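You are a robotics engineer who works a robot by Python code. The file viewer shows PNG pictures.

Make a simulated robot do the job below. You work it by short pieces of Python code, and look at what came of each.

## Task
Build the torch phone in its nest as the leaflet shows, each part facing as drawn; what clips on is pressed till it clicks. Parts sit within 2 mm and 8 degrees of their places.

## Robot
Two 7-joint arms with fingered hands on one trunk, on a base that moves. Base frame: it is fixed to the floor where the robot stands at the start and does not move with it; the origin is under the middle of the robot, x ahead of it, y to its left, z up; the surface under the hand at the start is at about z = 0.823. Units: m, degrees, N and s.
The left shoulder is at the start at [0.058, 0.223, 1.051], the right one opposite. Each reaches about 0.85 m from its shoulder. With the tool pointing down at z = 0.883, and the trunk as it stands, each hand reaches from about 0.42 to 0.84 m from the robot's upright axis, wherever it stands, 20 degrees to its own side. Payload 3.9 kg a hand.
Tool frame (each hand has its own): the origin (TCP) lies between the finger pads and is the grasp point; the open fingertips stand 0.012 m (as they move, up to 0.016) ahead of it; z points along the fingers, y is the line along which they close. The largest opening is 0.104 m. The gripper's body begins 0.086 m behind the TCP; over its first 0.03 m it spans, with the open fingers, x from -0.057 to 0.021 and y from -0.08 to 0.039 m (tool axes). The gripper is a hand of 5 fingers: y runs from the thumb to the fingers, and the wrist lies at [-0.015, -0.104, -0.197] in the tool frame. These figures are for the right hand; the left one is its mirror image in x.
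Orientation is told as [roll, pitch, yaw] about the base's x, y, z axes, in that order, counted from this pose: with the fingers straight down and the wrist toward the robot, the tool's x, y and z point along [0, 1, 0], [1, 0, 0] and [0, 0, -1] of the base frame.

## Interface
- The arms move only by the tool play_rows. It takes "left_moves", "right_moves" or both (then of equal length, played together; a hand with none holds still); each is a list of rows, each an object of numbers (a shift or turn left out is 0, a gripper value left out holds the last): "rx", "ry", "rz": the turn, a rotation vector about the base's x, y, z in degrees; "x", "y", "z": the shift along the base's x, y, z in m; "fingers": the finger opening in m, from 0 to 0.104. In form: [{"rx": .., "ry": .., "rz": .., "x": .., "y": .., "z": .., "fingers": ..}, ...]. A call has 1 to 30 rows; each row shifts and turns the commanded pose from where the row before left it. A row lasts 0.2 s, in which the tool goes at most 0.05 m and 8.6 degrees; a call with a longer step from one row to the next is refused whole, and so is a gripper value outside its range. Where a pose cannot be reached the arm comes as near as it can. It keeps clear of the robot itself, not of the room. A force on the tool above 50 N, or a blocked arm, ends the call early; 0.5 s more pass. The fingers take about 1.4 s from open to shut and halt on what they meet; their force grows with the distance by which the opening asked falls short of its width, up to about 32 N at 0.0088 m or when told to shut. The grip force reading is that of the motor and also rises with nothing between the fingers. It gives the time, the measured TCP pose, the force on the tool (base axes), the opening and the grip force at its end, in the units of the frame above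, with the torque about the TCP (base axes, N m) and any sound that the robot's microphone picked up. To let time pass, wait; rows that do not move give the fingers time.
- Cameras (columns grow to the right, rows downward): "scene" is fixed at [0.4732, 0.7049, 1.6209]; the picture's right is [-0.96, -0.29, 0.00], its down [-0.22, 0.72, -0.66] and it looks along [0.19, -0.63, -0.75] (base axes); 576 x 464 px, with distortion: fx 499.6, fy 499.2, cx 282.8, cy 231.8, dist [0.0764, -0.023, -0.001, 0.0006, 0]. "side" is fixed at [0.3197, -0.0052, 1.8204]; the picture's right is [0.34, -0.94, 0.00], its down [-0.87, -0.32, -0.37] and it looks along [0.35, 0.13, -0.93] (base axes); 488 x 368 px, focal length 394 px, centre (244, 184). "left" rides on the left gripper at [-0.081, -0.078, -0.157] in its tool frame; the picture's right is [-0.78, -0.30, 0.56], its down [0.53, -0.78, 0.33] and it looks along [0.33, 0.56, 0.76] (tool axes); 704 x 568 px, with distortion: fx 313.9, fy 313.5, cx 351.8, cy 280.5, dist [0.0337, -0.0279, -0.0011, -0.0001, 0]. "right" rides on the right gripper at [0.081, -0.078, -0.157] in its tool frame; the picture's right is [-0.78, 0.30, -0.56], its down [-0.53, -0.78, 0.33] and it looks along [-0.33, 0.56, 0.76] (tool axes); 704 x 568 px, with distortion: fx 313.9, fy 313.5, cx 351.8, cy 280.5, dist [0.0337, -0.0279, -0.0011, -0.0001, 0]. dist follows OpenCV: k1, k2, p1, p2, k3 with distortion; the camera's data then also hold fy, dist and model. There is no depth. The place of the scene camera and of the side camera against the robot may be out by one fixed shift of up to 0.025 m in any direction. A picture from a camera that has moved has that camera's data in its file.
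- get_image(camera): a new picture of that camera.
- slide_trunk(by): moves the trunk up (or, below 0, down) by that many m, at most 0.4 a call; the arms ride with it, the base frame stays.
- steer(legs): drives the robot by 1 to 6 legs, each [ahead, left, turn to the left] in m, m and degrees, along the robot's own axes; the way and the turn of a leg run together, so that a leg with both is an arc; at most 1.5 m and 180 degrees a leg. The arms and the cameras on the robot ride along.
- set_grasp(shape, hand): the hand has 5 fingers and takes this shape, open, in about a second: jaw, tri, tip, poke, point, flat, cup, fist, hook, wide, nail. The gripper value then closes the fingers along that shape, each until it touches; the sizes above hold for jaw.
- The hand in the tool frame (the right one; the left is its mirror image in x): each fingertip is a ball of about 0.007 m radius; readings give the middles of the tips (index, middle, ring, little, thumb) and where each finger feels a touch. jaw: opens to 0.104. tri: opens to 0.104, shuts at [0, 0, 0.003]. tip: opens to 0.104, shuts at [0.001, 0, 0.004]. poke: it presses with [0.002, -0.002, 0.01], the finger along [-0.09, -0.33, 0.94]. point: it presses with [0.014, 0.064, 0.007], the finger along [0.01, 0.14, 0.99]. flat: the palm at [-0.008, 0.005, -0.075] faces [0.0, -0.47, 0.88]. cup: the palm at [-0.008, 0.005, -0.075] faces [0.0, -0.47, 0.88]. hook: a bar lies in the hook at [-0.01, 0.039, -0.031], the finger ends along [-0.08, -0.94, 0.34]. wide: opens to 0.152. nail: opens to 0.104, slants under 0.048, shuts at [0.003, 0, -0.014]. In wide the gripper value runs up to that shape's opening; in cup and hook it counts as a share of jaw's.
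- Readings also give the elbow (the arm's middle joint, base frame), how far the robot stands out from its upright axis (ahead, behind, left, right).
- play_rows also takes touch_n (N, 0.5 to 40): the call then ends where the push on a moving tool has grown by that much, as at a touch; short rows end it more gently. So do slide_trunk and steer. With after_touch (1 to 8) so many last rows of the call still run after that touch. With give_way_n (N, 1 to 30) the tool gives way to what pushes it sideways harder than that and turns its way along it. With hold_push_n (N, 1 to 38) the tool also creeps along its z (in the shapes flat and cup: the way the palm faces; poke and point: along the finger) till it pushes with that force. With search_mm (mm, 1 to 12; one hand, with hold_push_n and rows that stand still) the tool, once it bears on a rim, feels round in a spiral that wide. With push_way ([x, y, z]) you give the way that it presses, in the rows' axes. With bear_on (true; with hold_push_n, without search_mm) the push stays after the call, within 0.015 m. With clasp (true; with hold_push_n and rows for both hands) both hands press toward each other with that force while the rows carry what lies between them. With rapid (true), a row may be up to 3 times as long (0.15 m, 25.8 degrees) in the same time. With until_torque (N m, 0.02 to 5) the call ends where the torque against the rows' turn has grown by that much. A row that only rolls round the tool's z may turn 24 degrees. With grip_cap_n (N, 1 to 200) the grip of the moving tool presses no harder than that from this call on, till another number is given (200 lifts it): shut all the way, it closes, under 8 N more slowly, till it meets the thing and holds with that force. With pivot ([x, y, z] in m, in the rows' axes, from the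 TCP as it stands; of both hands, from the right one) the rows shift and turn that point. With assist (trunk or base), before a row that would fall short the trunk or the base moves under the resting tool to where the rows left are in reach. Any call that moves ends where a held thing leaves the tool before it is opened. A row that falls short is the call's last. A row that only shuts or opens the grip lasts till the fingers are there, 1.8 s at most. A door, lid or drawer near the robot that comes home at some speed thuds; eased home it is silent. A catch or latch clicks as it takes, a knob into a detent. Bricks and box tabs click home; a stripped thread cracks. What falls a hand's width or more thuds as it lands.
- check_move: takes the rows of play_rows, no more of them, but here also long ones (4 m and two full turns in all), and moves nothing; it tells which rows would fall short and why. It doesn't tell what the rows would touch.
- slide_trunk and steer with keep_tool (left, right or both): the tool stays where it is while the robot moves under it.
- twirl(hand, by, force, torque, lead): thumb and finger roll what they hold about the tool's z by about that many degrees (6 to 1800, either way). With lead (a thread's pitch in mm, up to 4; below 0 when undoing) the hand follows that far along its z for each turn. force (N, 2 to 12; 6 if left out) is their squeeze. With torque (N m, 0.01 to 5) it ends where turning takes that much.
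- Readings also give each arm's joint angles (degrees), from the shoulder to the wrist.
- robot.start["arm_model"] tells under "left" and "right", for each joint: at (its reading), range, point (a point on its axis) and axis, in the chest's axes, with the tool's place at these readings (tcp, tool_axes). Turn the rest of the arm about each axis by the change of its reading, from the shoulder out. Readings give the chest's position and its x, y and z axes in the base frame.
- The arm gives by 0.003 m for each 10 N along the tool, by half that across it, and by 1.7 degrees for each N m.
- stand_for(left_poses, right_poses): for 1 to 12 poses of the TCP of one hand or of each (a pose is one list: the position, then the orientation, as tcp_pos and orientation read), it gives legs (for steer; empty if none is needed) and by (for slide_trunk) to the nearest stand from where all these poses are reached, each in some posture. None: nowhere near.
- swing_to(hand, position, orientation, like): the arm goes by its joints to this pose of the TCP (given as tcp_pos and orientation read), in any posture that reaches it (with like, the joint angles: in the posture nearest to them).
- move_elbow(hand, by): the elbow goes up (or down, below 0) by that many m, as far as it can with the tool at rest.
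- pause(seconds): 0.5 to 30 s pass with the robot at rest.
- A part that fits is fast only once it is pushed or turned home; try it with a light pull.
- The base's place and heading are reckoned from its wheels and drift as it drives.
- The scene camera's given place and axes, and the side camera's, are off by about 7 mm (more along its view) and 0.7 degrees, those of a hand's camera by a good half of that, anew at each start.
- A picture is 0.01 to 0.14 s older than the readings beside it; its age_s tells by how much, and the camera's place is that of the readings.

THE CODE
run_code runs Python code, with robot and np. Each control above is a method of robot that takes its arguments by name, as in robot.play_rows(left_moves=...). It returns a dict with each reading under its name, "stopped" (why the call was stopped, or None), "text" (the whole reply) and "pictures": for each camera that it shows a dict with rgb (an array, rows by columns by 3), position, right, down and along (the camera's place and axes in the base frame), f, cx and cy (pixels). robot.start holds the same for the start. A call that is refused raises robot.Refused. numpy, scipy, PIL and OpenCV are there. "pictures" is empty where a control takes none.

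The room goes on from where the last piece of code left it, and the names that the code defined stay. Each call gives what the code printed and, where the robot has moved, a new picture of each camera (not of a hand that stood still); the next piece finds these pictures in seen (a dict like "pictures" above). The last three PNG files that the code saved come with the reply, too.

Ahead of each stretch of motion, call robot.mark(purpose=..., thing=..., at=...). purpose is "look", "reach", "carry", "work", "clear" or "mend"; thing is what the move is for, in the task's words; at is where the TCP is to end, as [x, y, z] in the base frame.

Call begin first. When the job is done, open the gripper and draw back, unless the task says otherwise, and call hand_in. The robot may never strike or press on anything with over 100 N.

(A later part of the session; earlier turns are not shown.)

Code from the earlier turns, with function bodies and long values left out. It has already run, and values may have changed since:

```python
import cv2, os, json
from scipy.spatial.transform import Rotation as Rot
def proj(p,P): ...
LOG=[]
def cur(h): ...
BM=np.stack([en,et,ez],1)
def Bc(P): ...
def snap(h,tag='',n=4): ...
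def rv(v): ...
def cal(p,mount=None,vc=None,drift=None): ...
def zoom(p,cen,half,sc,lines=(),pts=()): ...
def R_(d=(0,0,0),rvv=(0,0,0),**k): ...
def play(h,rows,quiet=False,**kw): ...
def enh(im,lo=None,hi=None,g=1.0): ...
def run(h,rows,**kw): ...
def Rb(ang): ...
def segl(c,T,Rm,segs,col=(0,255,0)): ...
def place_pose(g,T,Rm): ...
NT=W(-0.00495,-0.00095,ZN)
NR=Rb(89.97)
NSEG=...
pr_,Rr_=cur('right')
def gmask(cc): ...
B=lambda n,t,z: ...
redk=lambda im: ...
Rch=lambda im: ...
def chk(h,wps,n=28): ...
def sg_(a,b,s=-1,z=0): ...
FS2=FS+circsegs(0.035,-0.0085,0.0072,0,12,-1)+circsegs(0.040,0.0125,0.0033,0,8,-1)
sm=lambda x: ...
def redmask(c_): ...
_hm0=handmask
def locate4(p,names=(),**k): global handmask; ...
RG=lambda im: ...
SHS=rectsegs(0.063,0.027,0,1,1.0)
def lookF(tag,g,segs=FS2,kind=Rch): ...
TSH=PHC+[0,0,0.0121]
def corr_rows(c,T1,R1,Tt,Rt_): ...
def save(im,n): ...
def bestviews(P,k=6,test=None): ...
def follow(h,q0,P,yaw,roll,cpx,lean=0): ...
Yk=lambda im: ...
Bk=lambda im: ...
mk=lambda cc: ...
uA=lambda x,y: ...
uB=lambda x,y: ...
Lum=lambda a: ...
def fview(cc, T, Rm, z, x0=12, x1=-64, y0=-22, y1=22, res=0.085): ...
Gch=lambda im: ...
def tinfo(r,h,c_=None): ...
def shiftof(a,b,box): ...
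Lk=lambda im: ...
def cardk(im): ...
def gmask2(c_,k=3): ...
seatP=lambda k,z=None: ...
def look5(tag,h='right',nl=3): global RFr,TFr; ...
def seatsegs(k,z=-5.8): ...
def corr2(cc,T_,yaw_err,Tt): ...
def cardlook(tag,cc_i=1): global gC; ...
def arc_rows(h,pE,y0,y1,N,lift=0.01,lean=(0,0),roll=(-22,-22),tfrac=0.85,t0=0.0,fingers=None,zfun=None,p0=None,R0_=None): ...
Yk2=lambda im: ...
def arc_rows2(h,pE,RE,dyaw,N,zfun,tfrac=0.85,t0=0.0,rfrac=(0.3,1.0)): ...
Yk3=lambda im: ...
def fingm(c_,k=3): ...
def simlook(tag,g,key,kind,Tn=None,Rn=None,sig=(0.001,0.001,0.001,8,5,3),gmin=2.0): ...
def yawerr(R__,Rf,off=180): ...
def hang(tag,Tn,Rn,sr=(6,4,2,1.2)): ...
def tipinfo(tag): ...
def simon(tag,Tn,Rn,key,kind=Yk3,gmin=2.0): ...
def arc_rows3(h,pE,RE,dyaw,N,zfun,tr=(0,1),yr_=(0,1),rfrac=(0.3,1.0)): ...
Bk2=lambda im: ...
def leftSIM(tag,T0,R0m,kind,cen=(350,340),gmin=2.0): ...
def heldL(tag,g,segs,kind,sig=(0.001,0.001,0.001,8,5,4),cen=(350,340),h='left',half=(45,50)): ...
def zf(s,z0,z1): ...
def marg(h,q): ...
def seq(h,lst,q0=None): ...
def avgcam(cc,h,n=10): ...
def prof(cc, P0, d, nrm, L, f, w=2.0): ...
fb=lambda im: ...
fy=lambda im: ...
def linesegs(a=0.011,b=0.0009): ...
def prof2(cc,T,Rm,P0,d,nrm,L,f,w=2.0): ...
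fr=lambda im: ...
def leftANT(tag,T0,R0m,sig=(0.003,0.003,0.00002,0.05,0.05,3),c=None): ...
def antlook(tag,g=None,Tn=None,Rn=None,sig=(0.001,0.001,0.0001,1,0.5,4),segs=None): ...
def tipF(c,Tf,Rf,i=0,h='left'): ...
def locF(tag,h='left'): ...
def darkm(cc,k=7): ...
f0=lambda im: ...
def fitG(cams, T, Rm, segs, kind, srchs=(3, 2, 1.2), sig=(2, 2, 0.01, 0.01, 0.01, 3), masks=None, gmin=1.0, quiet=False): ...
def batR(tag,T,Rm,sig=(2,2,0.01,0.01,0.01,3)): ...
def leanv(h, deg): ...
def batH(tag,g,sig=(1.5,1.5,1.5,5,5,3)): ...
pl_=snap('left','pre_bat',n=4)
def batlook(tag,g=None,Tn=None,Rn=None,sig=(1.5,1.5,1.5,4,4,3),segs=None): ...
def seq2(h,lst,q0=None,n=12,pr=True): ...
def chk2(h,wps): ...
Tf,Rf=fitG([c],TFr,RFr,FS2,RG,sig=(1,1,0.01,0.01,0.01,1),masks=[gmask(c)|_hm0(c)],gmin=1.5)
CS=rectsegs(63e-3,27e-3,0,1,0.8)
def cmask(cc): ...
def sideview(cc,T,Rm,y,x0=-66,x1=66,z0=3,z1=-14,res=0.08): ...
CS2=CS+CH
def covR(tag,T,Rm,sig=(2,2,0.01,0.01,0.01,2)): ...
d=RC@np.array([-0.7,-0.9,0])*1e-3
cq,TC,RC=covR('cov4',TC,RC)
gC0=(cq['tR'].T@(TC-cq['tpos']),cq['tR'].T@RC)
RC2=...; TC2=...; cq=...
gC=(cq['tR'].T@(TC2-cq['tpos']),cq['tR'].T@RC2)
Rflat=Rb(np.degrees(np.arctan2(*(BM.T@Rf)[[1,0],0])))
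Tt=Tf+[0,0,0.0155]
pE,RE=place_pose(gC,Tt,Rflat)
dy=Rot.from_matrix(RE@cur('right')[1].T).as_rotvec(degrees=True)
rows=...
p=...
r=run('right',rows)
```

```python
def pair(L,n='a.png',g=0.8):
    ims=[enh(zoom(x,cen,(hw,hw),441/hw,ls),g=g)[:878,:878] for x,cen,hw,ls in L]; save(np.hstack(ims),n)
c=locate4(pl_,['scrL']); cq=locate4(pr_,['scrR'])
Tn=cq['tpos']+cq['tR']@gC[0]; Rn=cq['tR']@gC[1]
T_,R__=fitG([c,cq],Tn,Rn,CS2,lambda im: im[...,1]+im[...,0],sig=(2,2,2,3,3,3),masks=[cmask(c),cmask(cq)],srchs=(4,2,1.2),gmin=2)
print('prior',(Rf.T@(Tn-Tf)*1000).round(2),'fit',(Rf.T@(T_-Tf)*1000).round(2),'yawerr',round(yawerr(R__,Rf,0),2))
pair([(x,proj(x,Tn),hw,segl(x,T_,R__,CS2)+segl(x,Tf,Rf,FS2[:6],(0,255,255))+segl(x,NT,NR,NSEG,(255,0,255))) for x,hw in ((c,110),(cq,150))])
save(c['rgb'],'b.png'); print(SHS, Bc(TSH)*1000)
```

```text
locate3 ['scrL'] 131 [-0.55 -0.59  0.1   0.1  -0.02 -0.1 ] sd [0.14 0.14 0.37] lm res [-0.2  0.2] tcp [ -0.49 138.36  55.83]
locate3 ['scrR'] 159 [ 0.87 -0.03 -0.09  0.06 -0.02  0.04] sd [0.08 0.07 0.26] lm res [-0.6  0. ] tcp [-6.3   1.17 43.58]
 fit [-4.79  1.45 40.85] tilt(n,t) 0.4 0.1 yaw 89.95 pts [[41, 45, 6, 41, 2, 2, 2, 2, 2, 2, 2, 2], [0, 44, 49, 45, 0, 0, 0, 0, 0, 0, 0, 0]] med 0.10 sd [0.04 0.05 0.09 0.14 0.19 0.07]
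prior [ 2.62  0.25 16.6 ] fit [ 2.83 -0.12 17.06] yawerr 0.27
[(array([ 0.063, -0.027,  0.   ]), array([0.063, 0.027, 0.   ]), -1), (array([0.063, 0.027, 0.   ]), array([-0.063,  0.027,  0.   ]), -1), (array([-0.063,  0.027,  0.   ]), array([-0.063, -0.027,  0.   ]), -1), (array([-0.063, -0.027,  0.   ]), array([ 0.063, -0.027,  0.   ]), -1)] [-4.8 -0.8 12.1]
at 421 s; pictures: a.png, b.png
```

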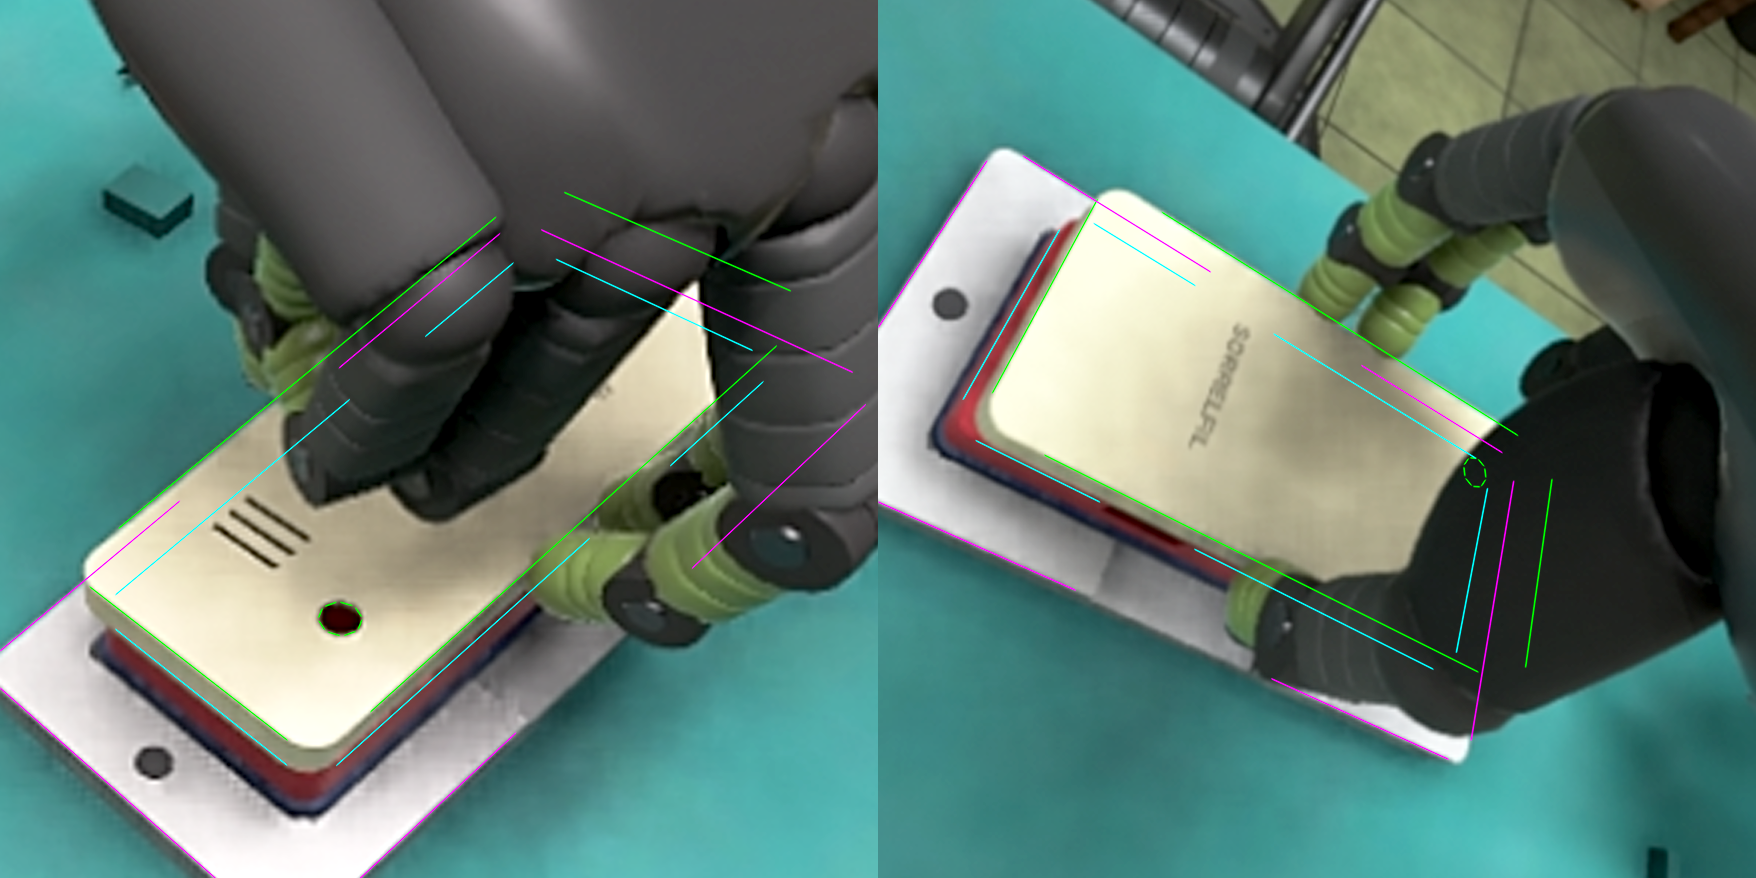

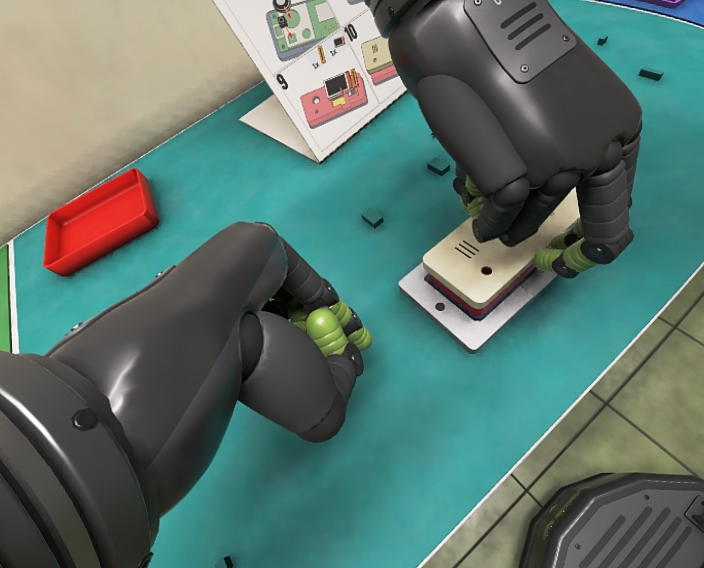

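```python
c_pre=cal([p for p in LOG if p['tag']=='pre_cov'][-1]); Tf0,Rf0=Tf.copy(),Rf.copy()
def imshift(a,b,box):
    x0,y0,x1,y1=box; A=cv2.cvtColor(a[y0:y1,x0:x1],cv2.COLOR_RGB2GRAY).astype(np.float32); Bm=cv2.cvtColor(b[y0:y1,x0:x1],cv2.COLOR_RGB2GRAY).astype(np.float32)
    M=np.eye(2,3,dtype=np.float32); _,M=cv2.findTransformECC(A,Bm,M,cv2.MOTION_TRANSLATION,(3,100,1e-5)); return M[:,2].round(3)
print(imshift(c_pre['rgb'],c['rgb'],(420,312,480,360)),imshift(c_pre['rgb'],c['rgb'],(355,200,390,235)),imshift(c_pre['rgb'],c['rgb'],(270,60,360,170)))
def covlook(tag,g=None,Tn=None,Rn=None,sig=(1.5,1.5,1.5,3,3,3),pics=None,segs=None):
    pl_,pr_=pics or (snap('left',tag,n=6),snap('right',tag+'r',n=6))
    c=dict(c_pre); c['rgb']=pl_['rgb']; cq=locate4(pr_,['scrR'])
    print('left image shift',imshift(c_pre['rgb'],c['rgb'],(355,200,390,235)),imshift(c_pre['rgb'],c['rgb'],(270,60,360,170)))
    if g is not None: Tn=cq['tpos']+cq['tR']@g[0]; Rn=cq['tR']@g[1]
    T_,R__=fitG([c,cq],Tn,Rn,segs or CS2,lambda im: im[...,1]+im[...,0],sig=sig,masks=[cmask(c),cmask(cq)],srchs=(3,2,1.2),gmin=2)
    print('prior',(Rf.T@(Tn-Tf)*1000).round(2),'fit',(Rf.T@(T_-Tf)*1000).round(2),'yawerr',round(yawerr(R__,Rf,0),2),'corner z',[round(float((T_+R__@np.array([x,y,0])*1e-3-Tf)[2]*1000),1) for x,y in ((63,-27),(63,27),(-63,27),(-63,-27))])
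    lo=[(a+[0,0,-0.0081],b+[0,0,-0.0081],s) for a,b,s in CS]; sh=[(a+[0,0,-0.0117],b+[0,0,-0.0117],s) for a,b,s in CS]
    pair([(x,proj(x,Tf+Rf@np.array([ox,0,0])),hw,segl(x,T_,R__,CS2)+segl(x,T_,R__,lo,(255,255,0))+segl(x,Tf,Rf,sh,(255,0,255))) for x,hw,ox in ((c,65,0.035),(cq,85,-0.035))])
    return c,cq,T_,R__
c,cq,T_,R__=covlook('cov6',gC,pics=(pl_,pr_))
gC=(cq['tR'].T@(T_-cq['tpos']),cq['tR'].T@R__)
Rgoal=rv(BM@np.array([0,np.radians(0.2),0]))@Rflat
d,rr=corr_rows(cq,T_,R__,Tf+[0,0,0.0105],Rgoal); print(d*1000,rr)
dz=np.array([0,0,d[2]]); dh=d-dz
r=play('right',[R_(dh*0.5+dz*0.3,rr*0.5),R_(dh*0.35+dz*0.35,rr*0.35),R_(dh*0.15+dz*0.25,rr*0.15),R_(dz*0.1)],touch_n=3); tinfo(r,'right')
c,cq,T_,R__=covlook('cov7',gC)
```

```text
[ 0.473 -0.237] [ 0.493 -0.453] [ 0.253 -0.329]
locate3 ['scrR'] 159 [ 0.87 -0.03 -0.09  0.06 -0.02  0.04] sd [0.08 0.07 0.26] lm res [-0.6  0. ] tcp [-6.31  1.17 43.58]
left image shift [ 0.493 -0.453] [ 0.253 -0.329]
 fit [-4.63  1.29 41.56] tilt(n,t) 0.4 -0.5 yaw 90.14 pts [[41, 46, 6, 40, 2, 2, 2, 2, 2, 2, 2, 2], [0, 44, 49, 44, 0, 0, 0, 0, 0, 0, 0, 0]] med 0.13 sd [0.05 0.06 0.1  0.15 0.2  0.07]
prior [ 2.62  0.25 16.6 ] fit [ 2.67 -0.28 17.77] yawerr 0.46 corner z [18.5, 18.0, 17.1, 17.5]
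[-1.3661 -2.2919 -7.2453] [-0.1456  0.8036 -0.4511]
t=422.5 stopped=None
 right p=[0.6309, 0.0951, 0.859] o=[1.2, -0.8, 156.1] F=[0.3, 0.1, 0.6] T=[0.01, -0.02, -0.02] gap=0.0489 gf=6.1 q=[107.9, -9.1, -121.4, 31.9, -34.3, 111.1, 41.0]
 right_touch: [[0.0083, 0.0253, 0.0041], [-0.008, 0.025, 0.0044], -, -, [0.0009, -0.0289, 0.0029]] | right joints allow a turn about the tool's z of: [120.0, -50.0]
 bench [-7.  -1.7 36. ] tips [[8.9, 31.2, 4.3], [1.0, -33.6, 3.3]]
 finger 0 tool [ 8.3 25.3  4.1] rel tip [-0.6 -5.9 -0.2] bench [-32.5  -9.5  32.4]
 finger 1 tool [-8.  25.   4.4] rel tip [-0.3 -5.8  0.5] bench [-31.8   6.8  31.8]
 finger 4 tool [  0.9 -28.9   2.9] rel tip [-0.1  4.7 -0.4] bench [21.8 -3.4 32.7]
 tips bench [[-38.4, -9.9, 32.3], [26.5, -3.6, 32.3]]
locate3 [] 172 [ 0.95  0.72  0.75  0.03 -0.03  0.01] sd [0.06 0.05 0.19] lm res [] tcp [-7.03 -1.35 36.24]
left image shift [ 0.746 -0.137] [0.48  0.039]
 fit [-5.42 -1.82 34.14] tilt(n,t) 0.1 -0.2 yaw 88.66 pts [[40, 41, 2, 30, 2, 2, 2, 2, 2, 2, 2, 2], [0, 42, 49, 45, 0, 0, 0, 0, 0, 0, 0, 0]] med 0.13 sd [0.06 0.07 0.12 0.2  0.23 0.08]
prior [ 0.12  0.41 10.42] fit [-0.44  0.45 10.34] yawerr -1.03 corner z [10.5, 10.4, 10.2, 10.3]
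at 422 s; pictures: scene, right, side, a.png
```

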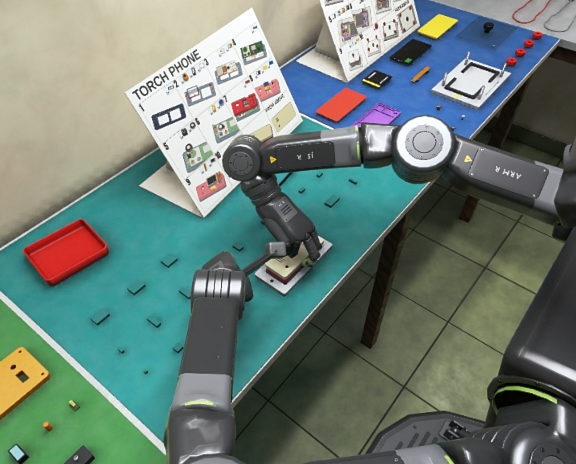

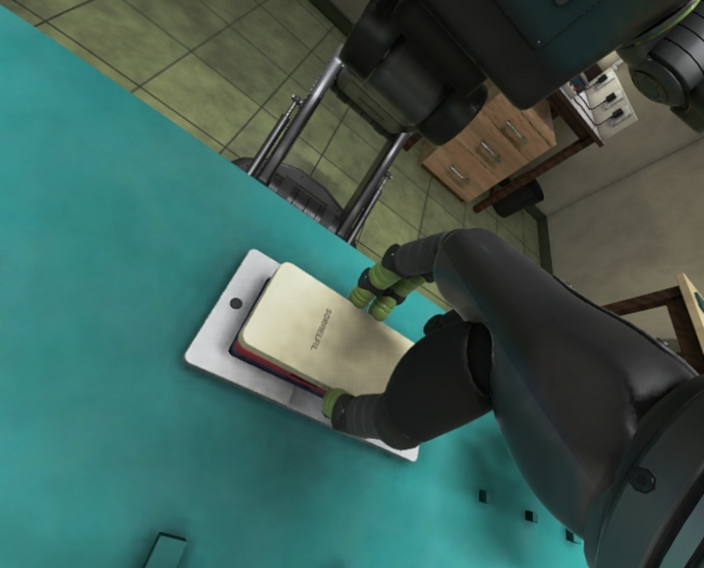

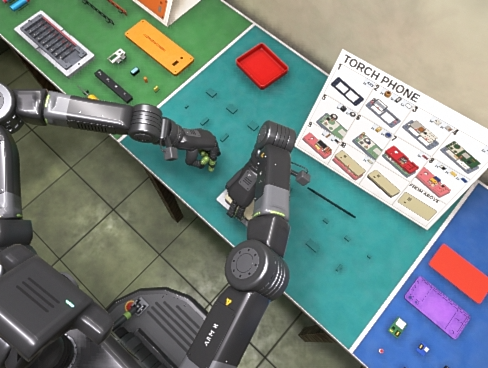

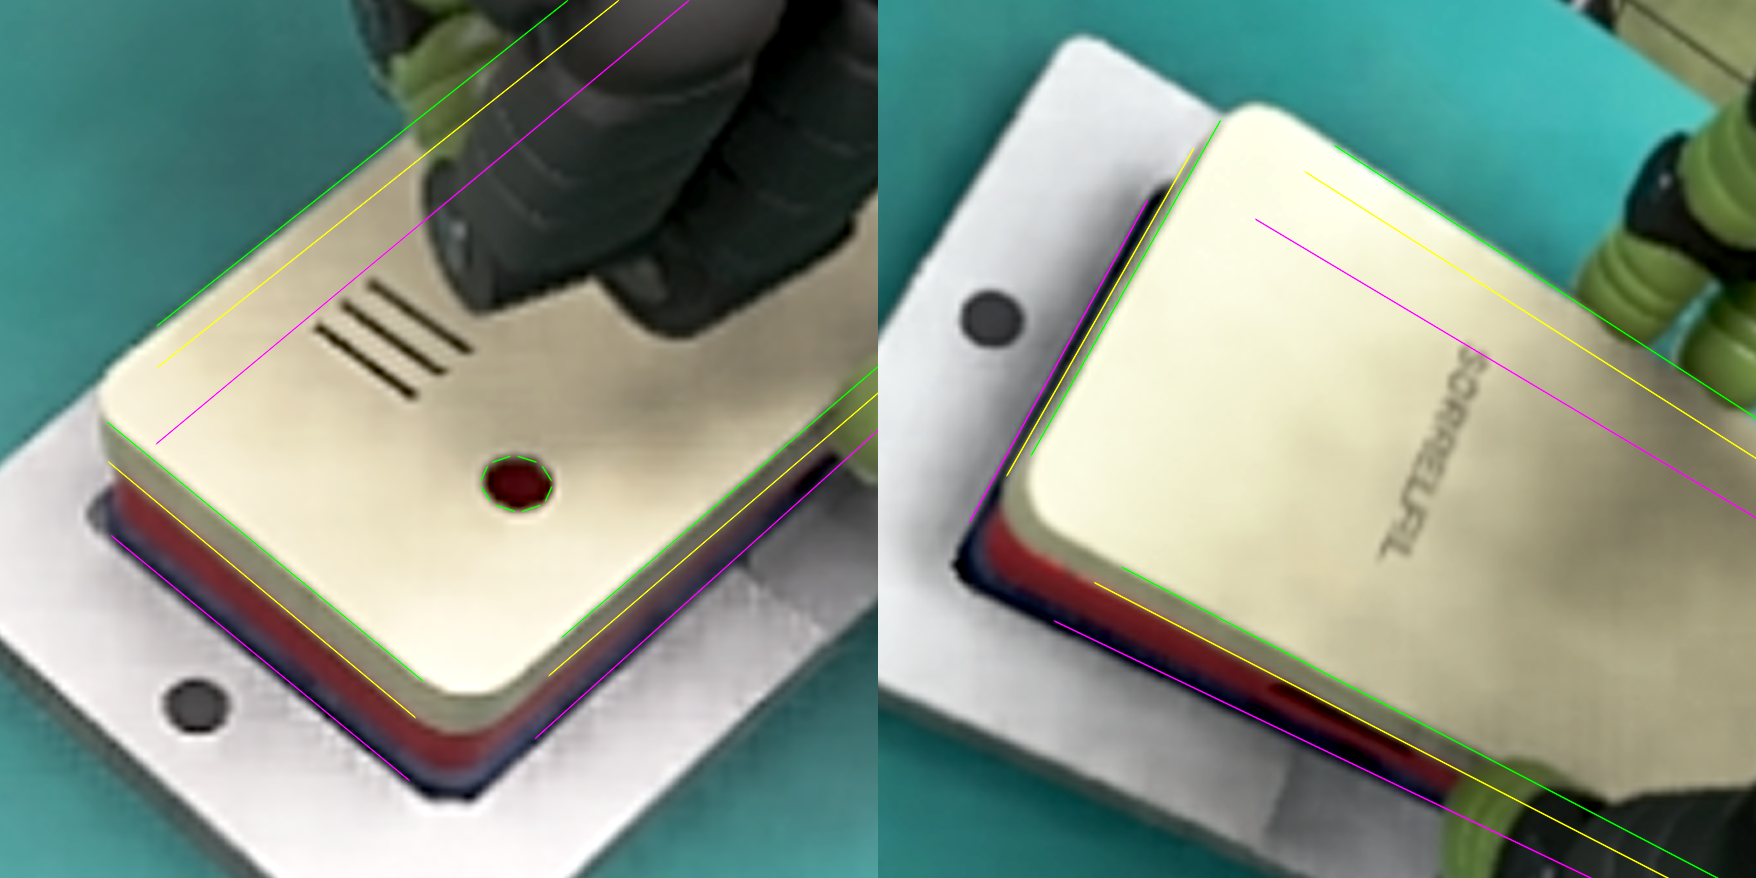

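```python
cq6=cal(pr_)
segsR=[FS2[3],FS2[4]]
Tf2,Rf2=fitG([c_pre,cq6],Tf0,Rf0,[FS2,segsR],RG,sig=(1,1,0.3,0.2,0.2,1),masks=[gmask(c_pre)|_hm0(c_pre),cmask(cq6)],gmin=1.5)
Tf3,Rf3=fitG([cq6],Tf0,Rf0,segsR,RG,sig=(1,1,0.01,0.01,0.01,1),masks=[cmask(cq6)],gmin=1.5)
def covlook(tag,g=None,Tn=None,Rn=None,sig=(1.5,1.5,1.5,3,3,3),pics=None,segs=None):
    pl_,pr_=pics or (snap('left',tag,n=6),snap('right',tag+'r',n=6))
    c=locate4(pl_,['scrL']); cq=locate4(pr_,['scrR'])
    if g is not None: Tn=cq['tpos']+cq['tR']@g[0]; Rn=cq['tR']@g[1]
    kd=lambda im: im[...,1]+im[...,0]
    T_,R__=fitG([c,cq],Tn,Rn,segs or CS2,kd,sig=sig,masks=[cmask(c),cmask(cq)],srchs=(3,2,1.2),gmin=2)
    print('prior',(Rf.T@(Tn-Tf)*1000).round(2),'fit',(Rf.T@(T_-Tf)*1000).round(2),'yawerr',round(yawerr(R__,Rf,0),2),'corner z',[round(float((T_+R__@np.array([x,y,0])*1e-3-Tf)[2]*1000),1) for x,y in ((63,-27),(63,27),(-63,27),(-63,-27))])
    lo=[(a+[0,0,-0.0081],b+[0,0,-0.0081],s) for a,b,s in CS]; sh=[(a+[0,0,-0.0117],b+[0,0,-0.0117],s) for a,b,s in CS]
    pair([(x,proj(x,Tf+Rf@np.array([ox,0,0])),hw,segl(x,T_,R__,CS2)+segl(x,T_,R__,lo,(255,255,0))+segl(x,Tf,Rf,sh,(255,0,255))) for x,hw,ox in ((c,65,0.035),(cq,85,-0.035))])
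    return c,cq,T_,R__
p7=[p for p in LOG if p['tag']=='cov7'][-1],[p for p in LOG if p['tag']=='cov7r'][-1]
c,cq,T_,R__=covlook('cov7',gC,pics=p7)
# shell's top edge in both views as a check of the phone's place
SHT=[(a,b,-s) for a,b,s in CS]
```

```text
fit [-4.88 -1.75 23.33] tilt(n,t) -0.1 0.3 yaw 89.64 pts [[36, 56, 20, 35, 18, 50, 2, 2, 2, 2, 2, 2, 2, 2, 2, 2, 2, 2, 2, 2, 2, 2, 2, 2, 2, 2], [44, 1]] med 0.06 sd [0.05 0.05 0.1  0.09 0.15 0.06]
 fit [-4.95 -1.91 23.8 ] tilt(n,t) 0.0 0.4 yaw 89.72 pts [[44, 1]] med 0.07 sd [0.37 0.05 0.01 0.01 0.01 0.26]
locate3 ['scrL'] 152 [-0.6  -0.52 -0.04  0.09 -0.09  0.01] sd [0.14 0.12 0.33] lm res [-0.2  0.2] tcp [ -0.63 138.43  56.11]
locate3 [] 172 [ 0.95  0.72  0.75  0.03 -0.03  0.01] sd [0.06 0.05 0.19] lm res [] tcp [-7.03 -1.35 36.24]
 fit [-5.52 -1.61 33.57] tilt(n,t) 0.1 0.4 yaw 88.44 pts [[39, 40, 3, 34, 2, 2, 2, 2, 2, 2, 2, 2], [0, 43, 49, 45, 0, 0, 0, 0, 0, 0, 0, 0]] med 0.12 sd [0.05 0.06 0.11 0.18 0.21 0.08]
prior [ 0.12  0.41 10.42] fit [-0.24  0.54  9.76] yawerr -1.25 corner z [9.6, 10.0, 9.9, 9.5]
at 422 s; pictures: a.png
```

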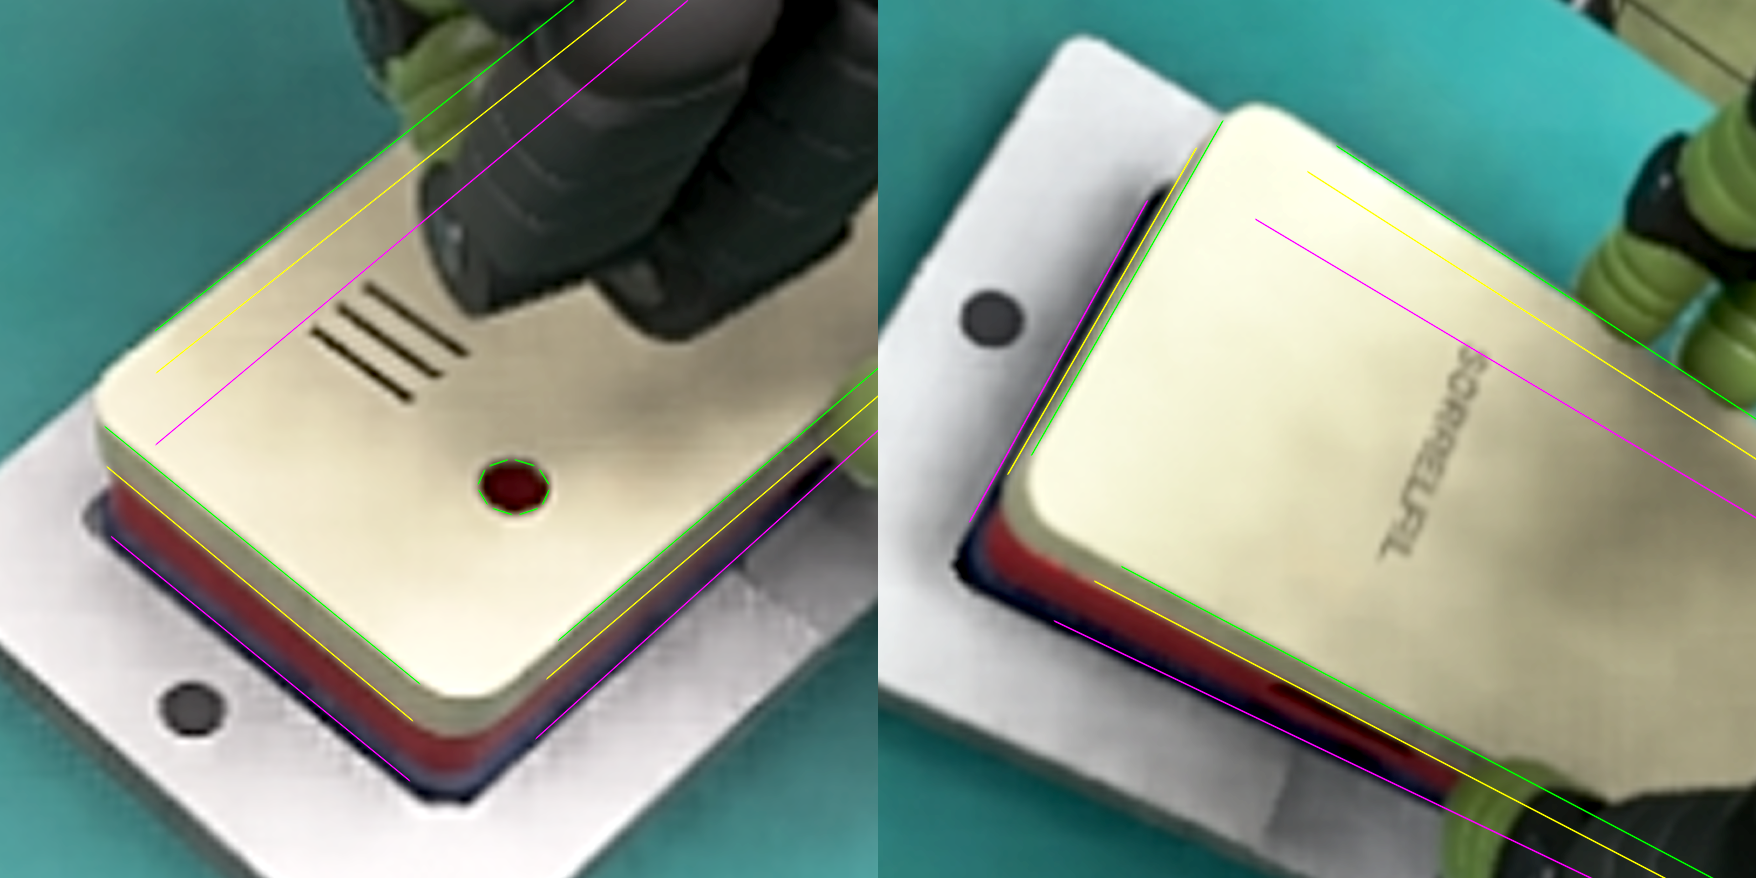

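```python
gC=(cq['tR'].T@(T_-cq['tpos']),cq['tR'].T@R__)
d,rr=corr2(cq,T_,yawerr(R__,Rf,0),Tf+B(0,-0.1,9.3)); print(d*1000,rr)
r=play('right',[R_(d*0.6,rr*0.6),R_(d*0.4,rr*0.4)],touch_n=3); tinfo(r,'right')
c,cq,T_,R__=covlook('cov8',gC)
```

```text
[ 0.4766 -0.0852 -0.4672] [0.     0.     1.2497]
t=423.5 stopped=None
 right p=[0.6312, 0.0949, 0.8589] o=[1.2, -0.7, 157.1] F=[-0.8, -0.3, 0.8] T=[0.02, -0.01, 0.01] gap=0.0489 gf=6.2 q=[106.9, -9.3, -117.8, 30.7, -38.2, 112.7, 40.8]
 right_touch: [[0.0081, 0.0255, 0.0042], [-0.0079, 0.0247, 0.0035], -, -, [-0.0002, -0.0287, 0.003]] | right joints allow a turn about the tool's z of: [120.0, -40.0]
 bench [-6.6 -1.8 35.9] tips [[8.9, 31.2, 4.3], [0.4, -33.3, 3.4]]
 finger 0 tool [ 8.1 25.5  4.2] rel tip [-0.8 -5.7 -0.1] bench [-32.2  -9.8  32.2]
 finger 1 tool [-7.9 24.7  3.5] rel tip [-0.2 -6.1 -0.4] bench [-31.3   6.2  32.5]
 finger 4 tool [ -0.2 -28.7   3. ] rel tip [-0.6  4.6 -0.4] bench [22.  -1.8 32.5]
 tips bench [[-37.9, -10.5, 32.2], [26.6, -2.5, 32.1]]
locate3 ['scrL'] 151 [-0.71 -0.29  0.41  0.02 -0.05  0.05] sd [0.14 0.13 0.33] lm res [-0.2  0.2] tcp [ -1.02 138.54  56.57]
locate3 [] 170 [ 0.9  -0.01  0.63  0.03 -0.03  0.03] sd [0.07 0.06 0.2 ] lm res [] tcp [-6.18 -0.85 36.48]
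 fit [-4.73 -1.04 33.73] tilt(n,t) -0.1 0.5 yaw 89.66 pts [[40, 36, 3, 31, 2, 2, 2, 2, 2, 2, 2, 2], [0, 42, 49, 46, 0, 0, 0, 0, 0, 0, 0, 0]] med 0.08 sd [0.05 0.06 0.11 0.16 0.19 0.08]
prior [ 0.29 -0.31 10.01] fit [ 0.34 -0.24  9.93] yawerr -0.03 corner z [9.6, 10.0, 10.3, 9.8]
at 423 s; pictures: scene, side, a.png
```

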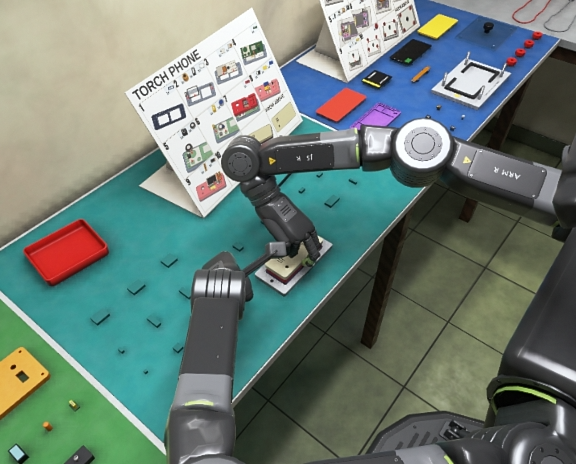

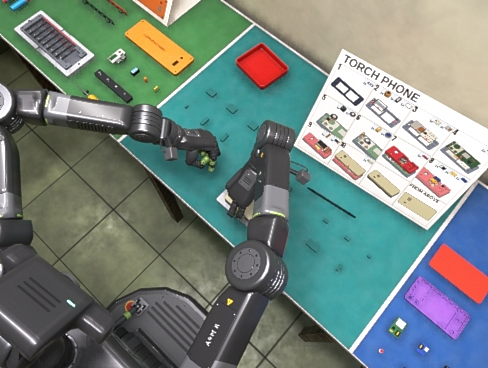

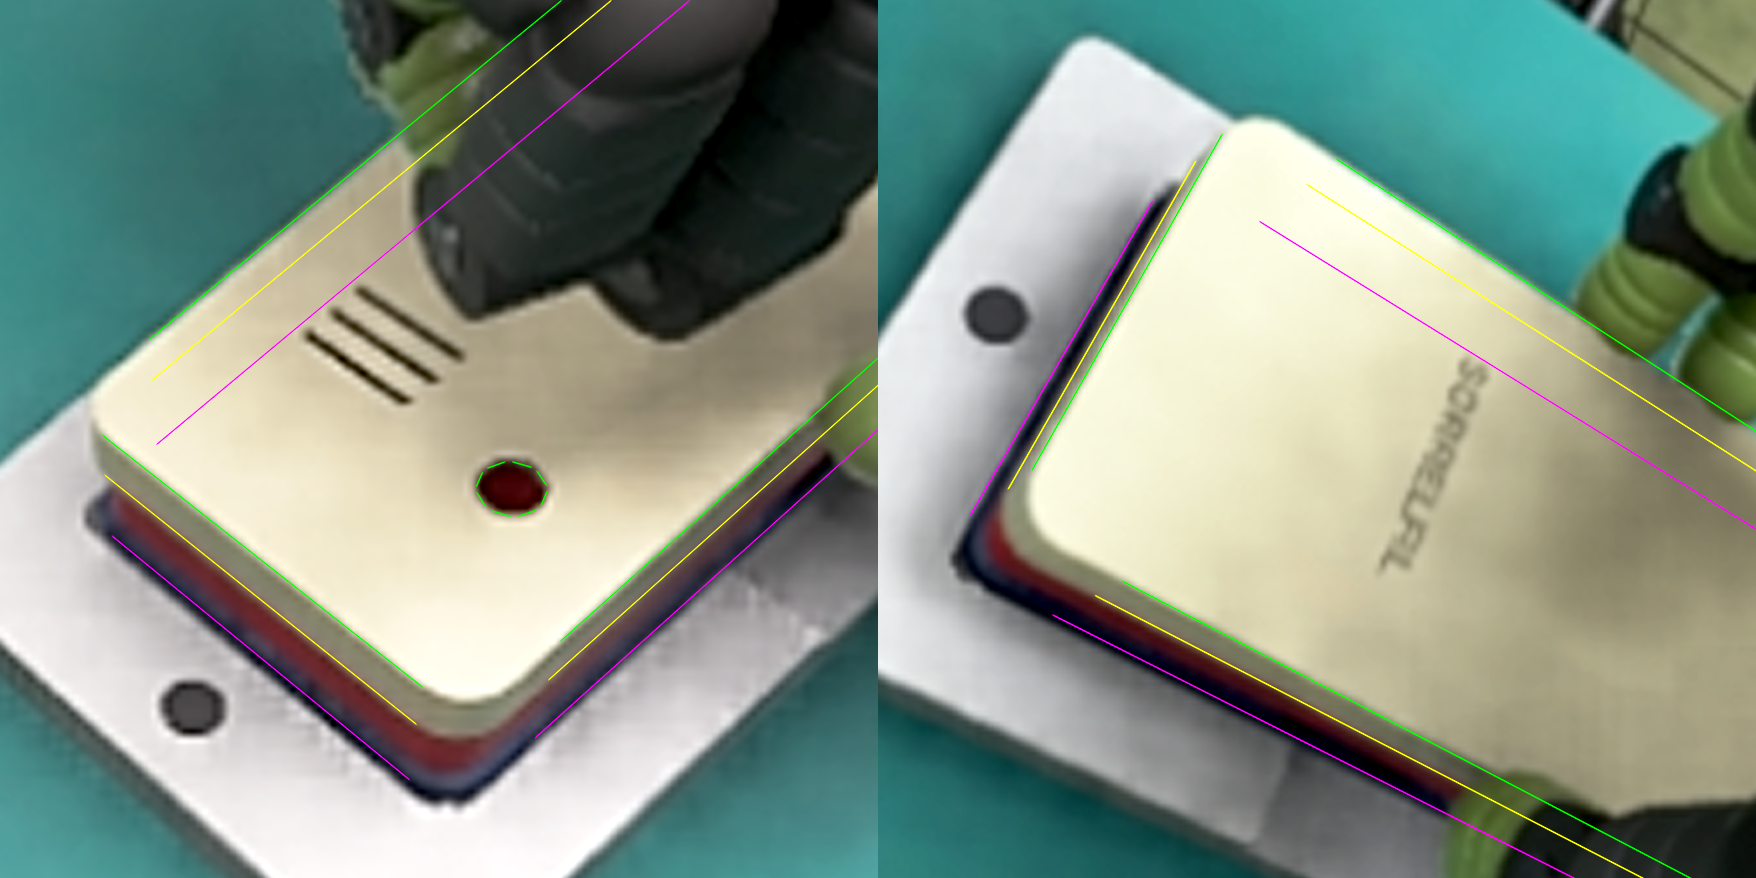

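```python
gC=(cq['tR'].T@(T_-cq['tpos']),cq['tR'].T@R__)
r=play('right',[R_(B(-0.15,-0.35,-0.7)),R_(B(0,0,-0.7)),R_(B(0,0,-0.8)),R_(B(0,0,-1.0)),R_(B(0,0,-1.2))],touch_n=3); tinfo(r,'right'); print(r.get('heard'))
c,cq,T_,R__=covlook('cov9',gC,sig=(1.5,1.5,2.5,3,3,3))
```

```text
t=425.5 stopped=None
 right p=[0.6309, 0.0957, 0.854] o=[1.3, -0.8, 157.0] F=[0.0, 0.4, 0.5] T=[0.0, 0.0, 0.03] gap=0.0489 gf=6.1 q=[104.0, -7.9, -107.8, 31.4, -47.8, 114.1, 43.4]
 right_touch: [[0.0082, 0.0248, 0.0044], [-0.0077, 0.0244, 0.0041], -, -, [0.0, -0.0283, 0.0033]] | right joints allow a turn about the tool's z of: [120.0, -50.0]
 bench [-7.2 -1.1 31. ] tips [[8.9, 31.2, 4.3], [0.4, -33.3, 3.4]]
 finger 0 tool [ 8.2 24.8  4.4] rel tip [-0.7 -6.4  0.1] bench [-32.1  -9.2  27.1]
 finger 1 tool [-7.7 24.4  4.1] rel tip [ 0.  -6.4  0.2] bench [-31.6   6.7  27.1]
 finger 4 tool [  0.  -28.3   3.3] rel tip [-0.4  5.  -0.1] bench [21.  -1.5 27.3]
 tips bench [[-38.5, -9.9, 27.3], [26.0, -1.9, 27.1]]
None
locate3 ['scrL'] 148 [-0.56 -0.31  0.37  0.02 -0.03 -0.04] sd [0.14 0.13 0.32] lm res [-0.2  0.3] tcp [ -0.66 138.66  56.41]
locate3 [] 224 [ 0.44  0.18 -0.07  0.   -0.43 -0.02] sd [0.06 0.05 0.15] lm res [] tcp [-7.06 -1.3  31.42]
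 fit [-5.33 -1.56 29.2 ] tilt(n,t) -0.2 -0.3 yaw 89.74 pts [[39, 43, 1, 28, 2, 2, 2, 2, 2, 2, 2, 2], [0, 43, 49, 46, 0, 0, 0, 0, 0, 0, 0, 0]] med 0.13 sd [0.06 0.07 0.14 0.22 0.24 0.09]
prior [-0.11  0.59  4.87] fit [-0.18  0.33  5.4 ] yawerr 0.05 corner z [5.4, 5.1, 5.4, 5.7]
at 425 s; pictures: scene, right, side, a.png
```

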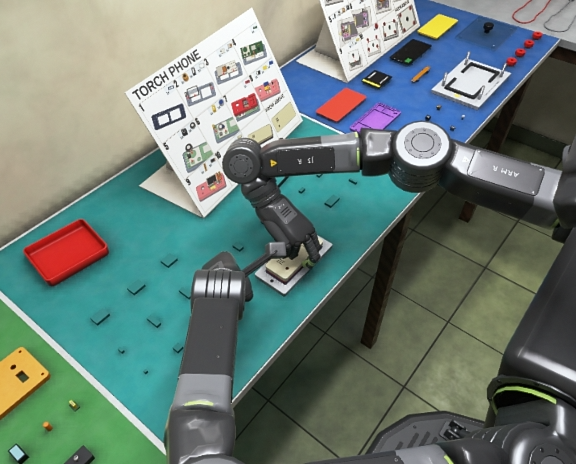

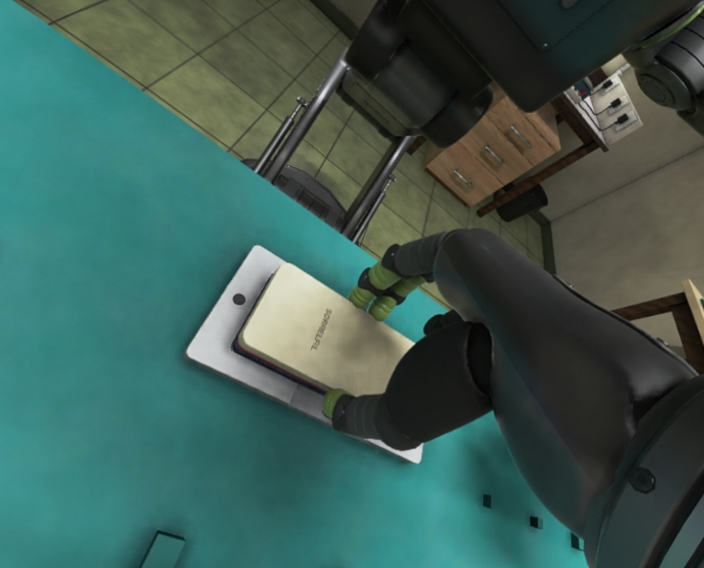

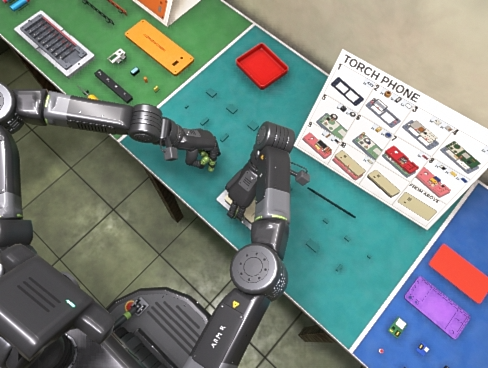

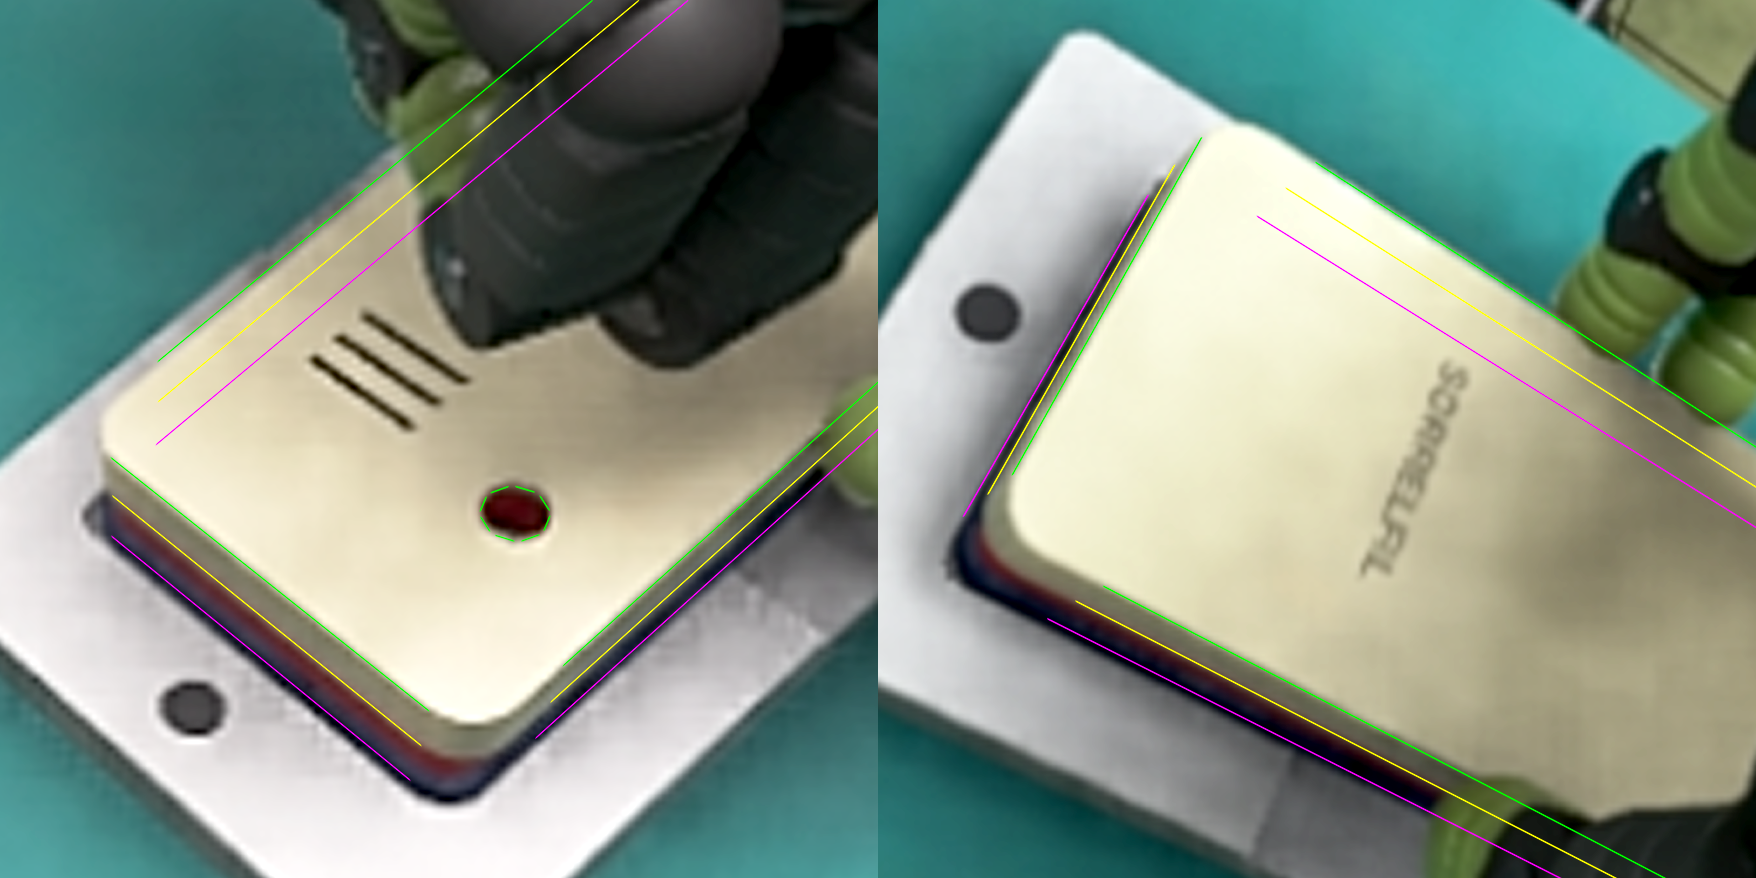

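```python
robot.mark(purpose='work',thing='back cover: press till it clicks',at=[float(x) for x in cur('right')[0]+[0,0,-0.004]])
gC=(cq['tR'].T@(T_-cq['tpos']),cq['tR'].T@R__)
rows=[R_(B(0.1,0,-1.2)),R_(B(0.1,0,-1.0))]+[R_(B(0,0,-0.7)) for _ in range(5)]
print(robot.check_move(right_moves=rows)['text'][:200])
r=play('right',rows,touch_n=4.5); tinfo(r,'right'); print('heard',r.get('heard'))
c,cq,T_,R__=covlook('cov10',gC,sig=(1.5,1.5,2.5,3,3,3))
```

```text
every row is in reach
right fingertips at the last pose, as now bent (base frame): [[0.598, 0.099, 0.845], [0.605, 0.114, 0.845], [0.646, 0.117, 0.913], [0.651, 0.128, 0.917], [0.662, 0.082, 0.845]]
t=427.1 stopped=None
 right p=[0.6315, 0.0945, 0.8496] o=[1.2, -0.7, 157.0] F=[0.3, 1.4, 3.7] T=[-0.01, -0.04, 0.02] gap=0.049 gf=6.3 q=[103.6, -8.0, -107.9, 31.2, -48.1, 113.8, 43.1]
 right_touch: [[0.0093, 0.0257, 0.0041], [-0.0077, 0.0251, 0.0037], -, -, [-0.0002, -0.0296, 0.0034]] | right joints allow a turn about the tool's z of: [120.0, -50.0] | heard: snap
 bench [-6.2 -2.  26.6] tips [[9.0, 30.2, 4.5], [0.4, -33.3, 3.4]]
 finger 0 tool [ 9.3 25.7  4.1] rel tip [ 0.3 -4.5 -0.4] bench [-32.  -11.2  23. ]
 finger 1 tool [-7.7 25.1  3.7] rel tip [ 0.  -5.7 -0.2] bench [-31.3   5.8  23. ]
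 finger 4 tool [ -0.2 -29.6   3.4] rel tip [-0.6  3.7  0. ] bench [23.4 -2.2 22.8]
 tips bench [[-36.5, -10.9, 22.7], [27.1, -2.8, 22.8]]
heard snap
locate3 ['scrL'] 148 [-0.67 -0.12  0.56 -0.07  0.06 -0.01] sd [0.14 0.13 0.33] lm res [-0.3  0.3] tcp [ -0.88 138.89  56.4 ]
locate3 ['scrR'] 228 [ 0.87  0.52  0.94  0.06 -0.    0.03] sd [0.05 0.04 0.13] lm res [-0.6  0.1] tcp [-6.68 -1.25 27.71]
 fit [-5.14 -1.36 26.15] tilt(n,t) -0.5 0.9 yaw 89.92 pts [[39, 43, 4, 27, 2, 2, 2, 2, 2, 2, 2, 2], [0, 38, 49, 44, 0, 0, 0, 0, 0, 0, 0, 0]] med 0.10 sd [0.06 0.07 0.11 0.22 0.25 0.08]
prior [-0.13 -0.07  1.68] fit [0.01 0.12 2.35] yawerr 0.22 corner z [1.3, 2.2, 3.4, 2.5]
at 427 s; pictures: scene, right, side, a.png
```

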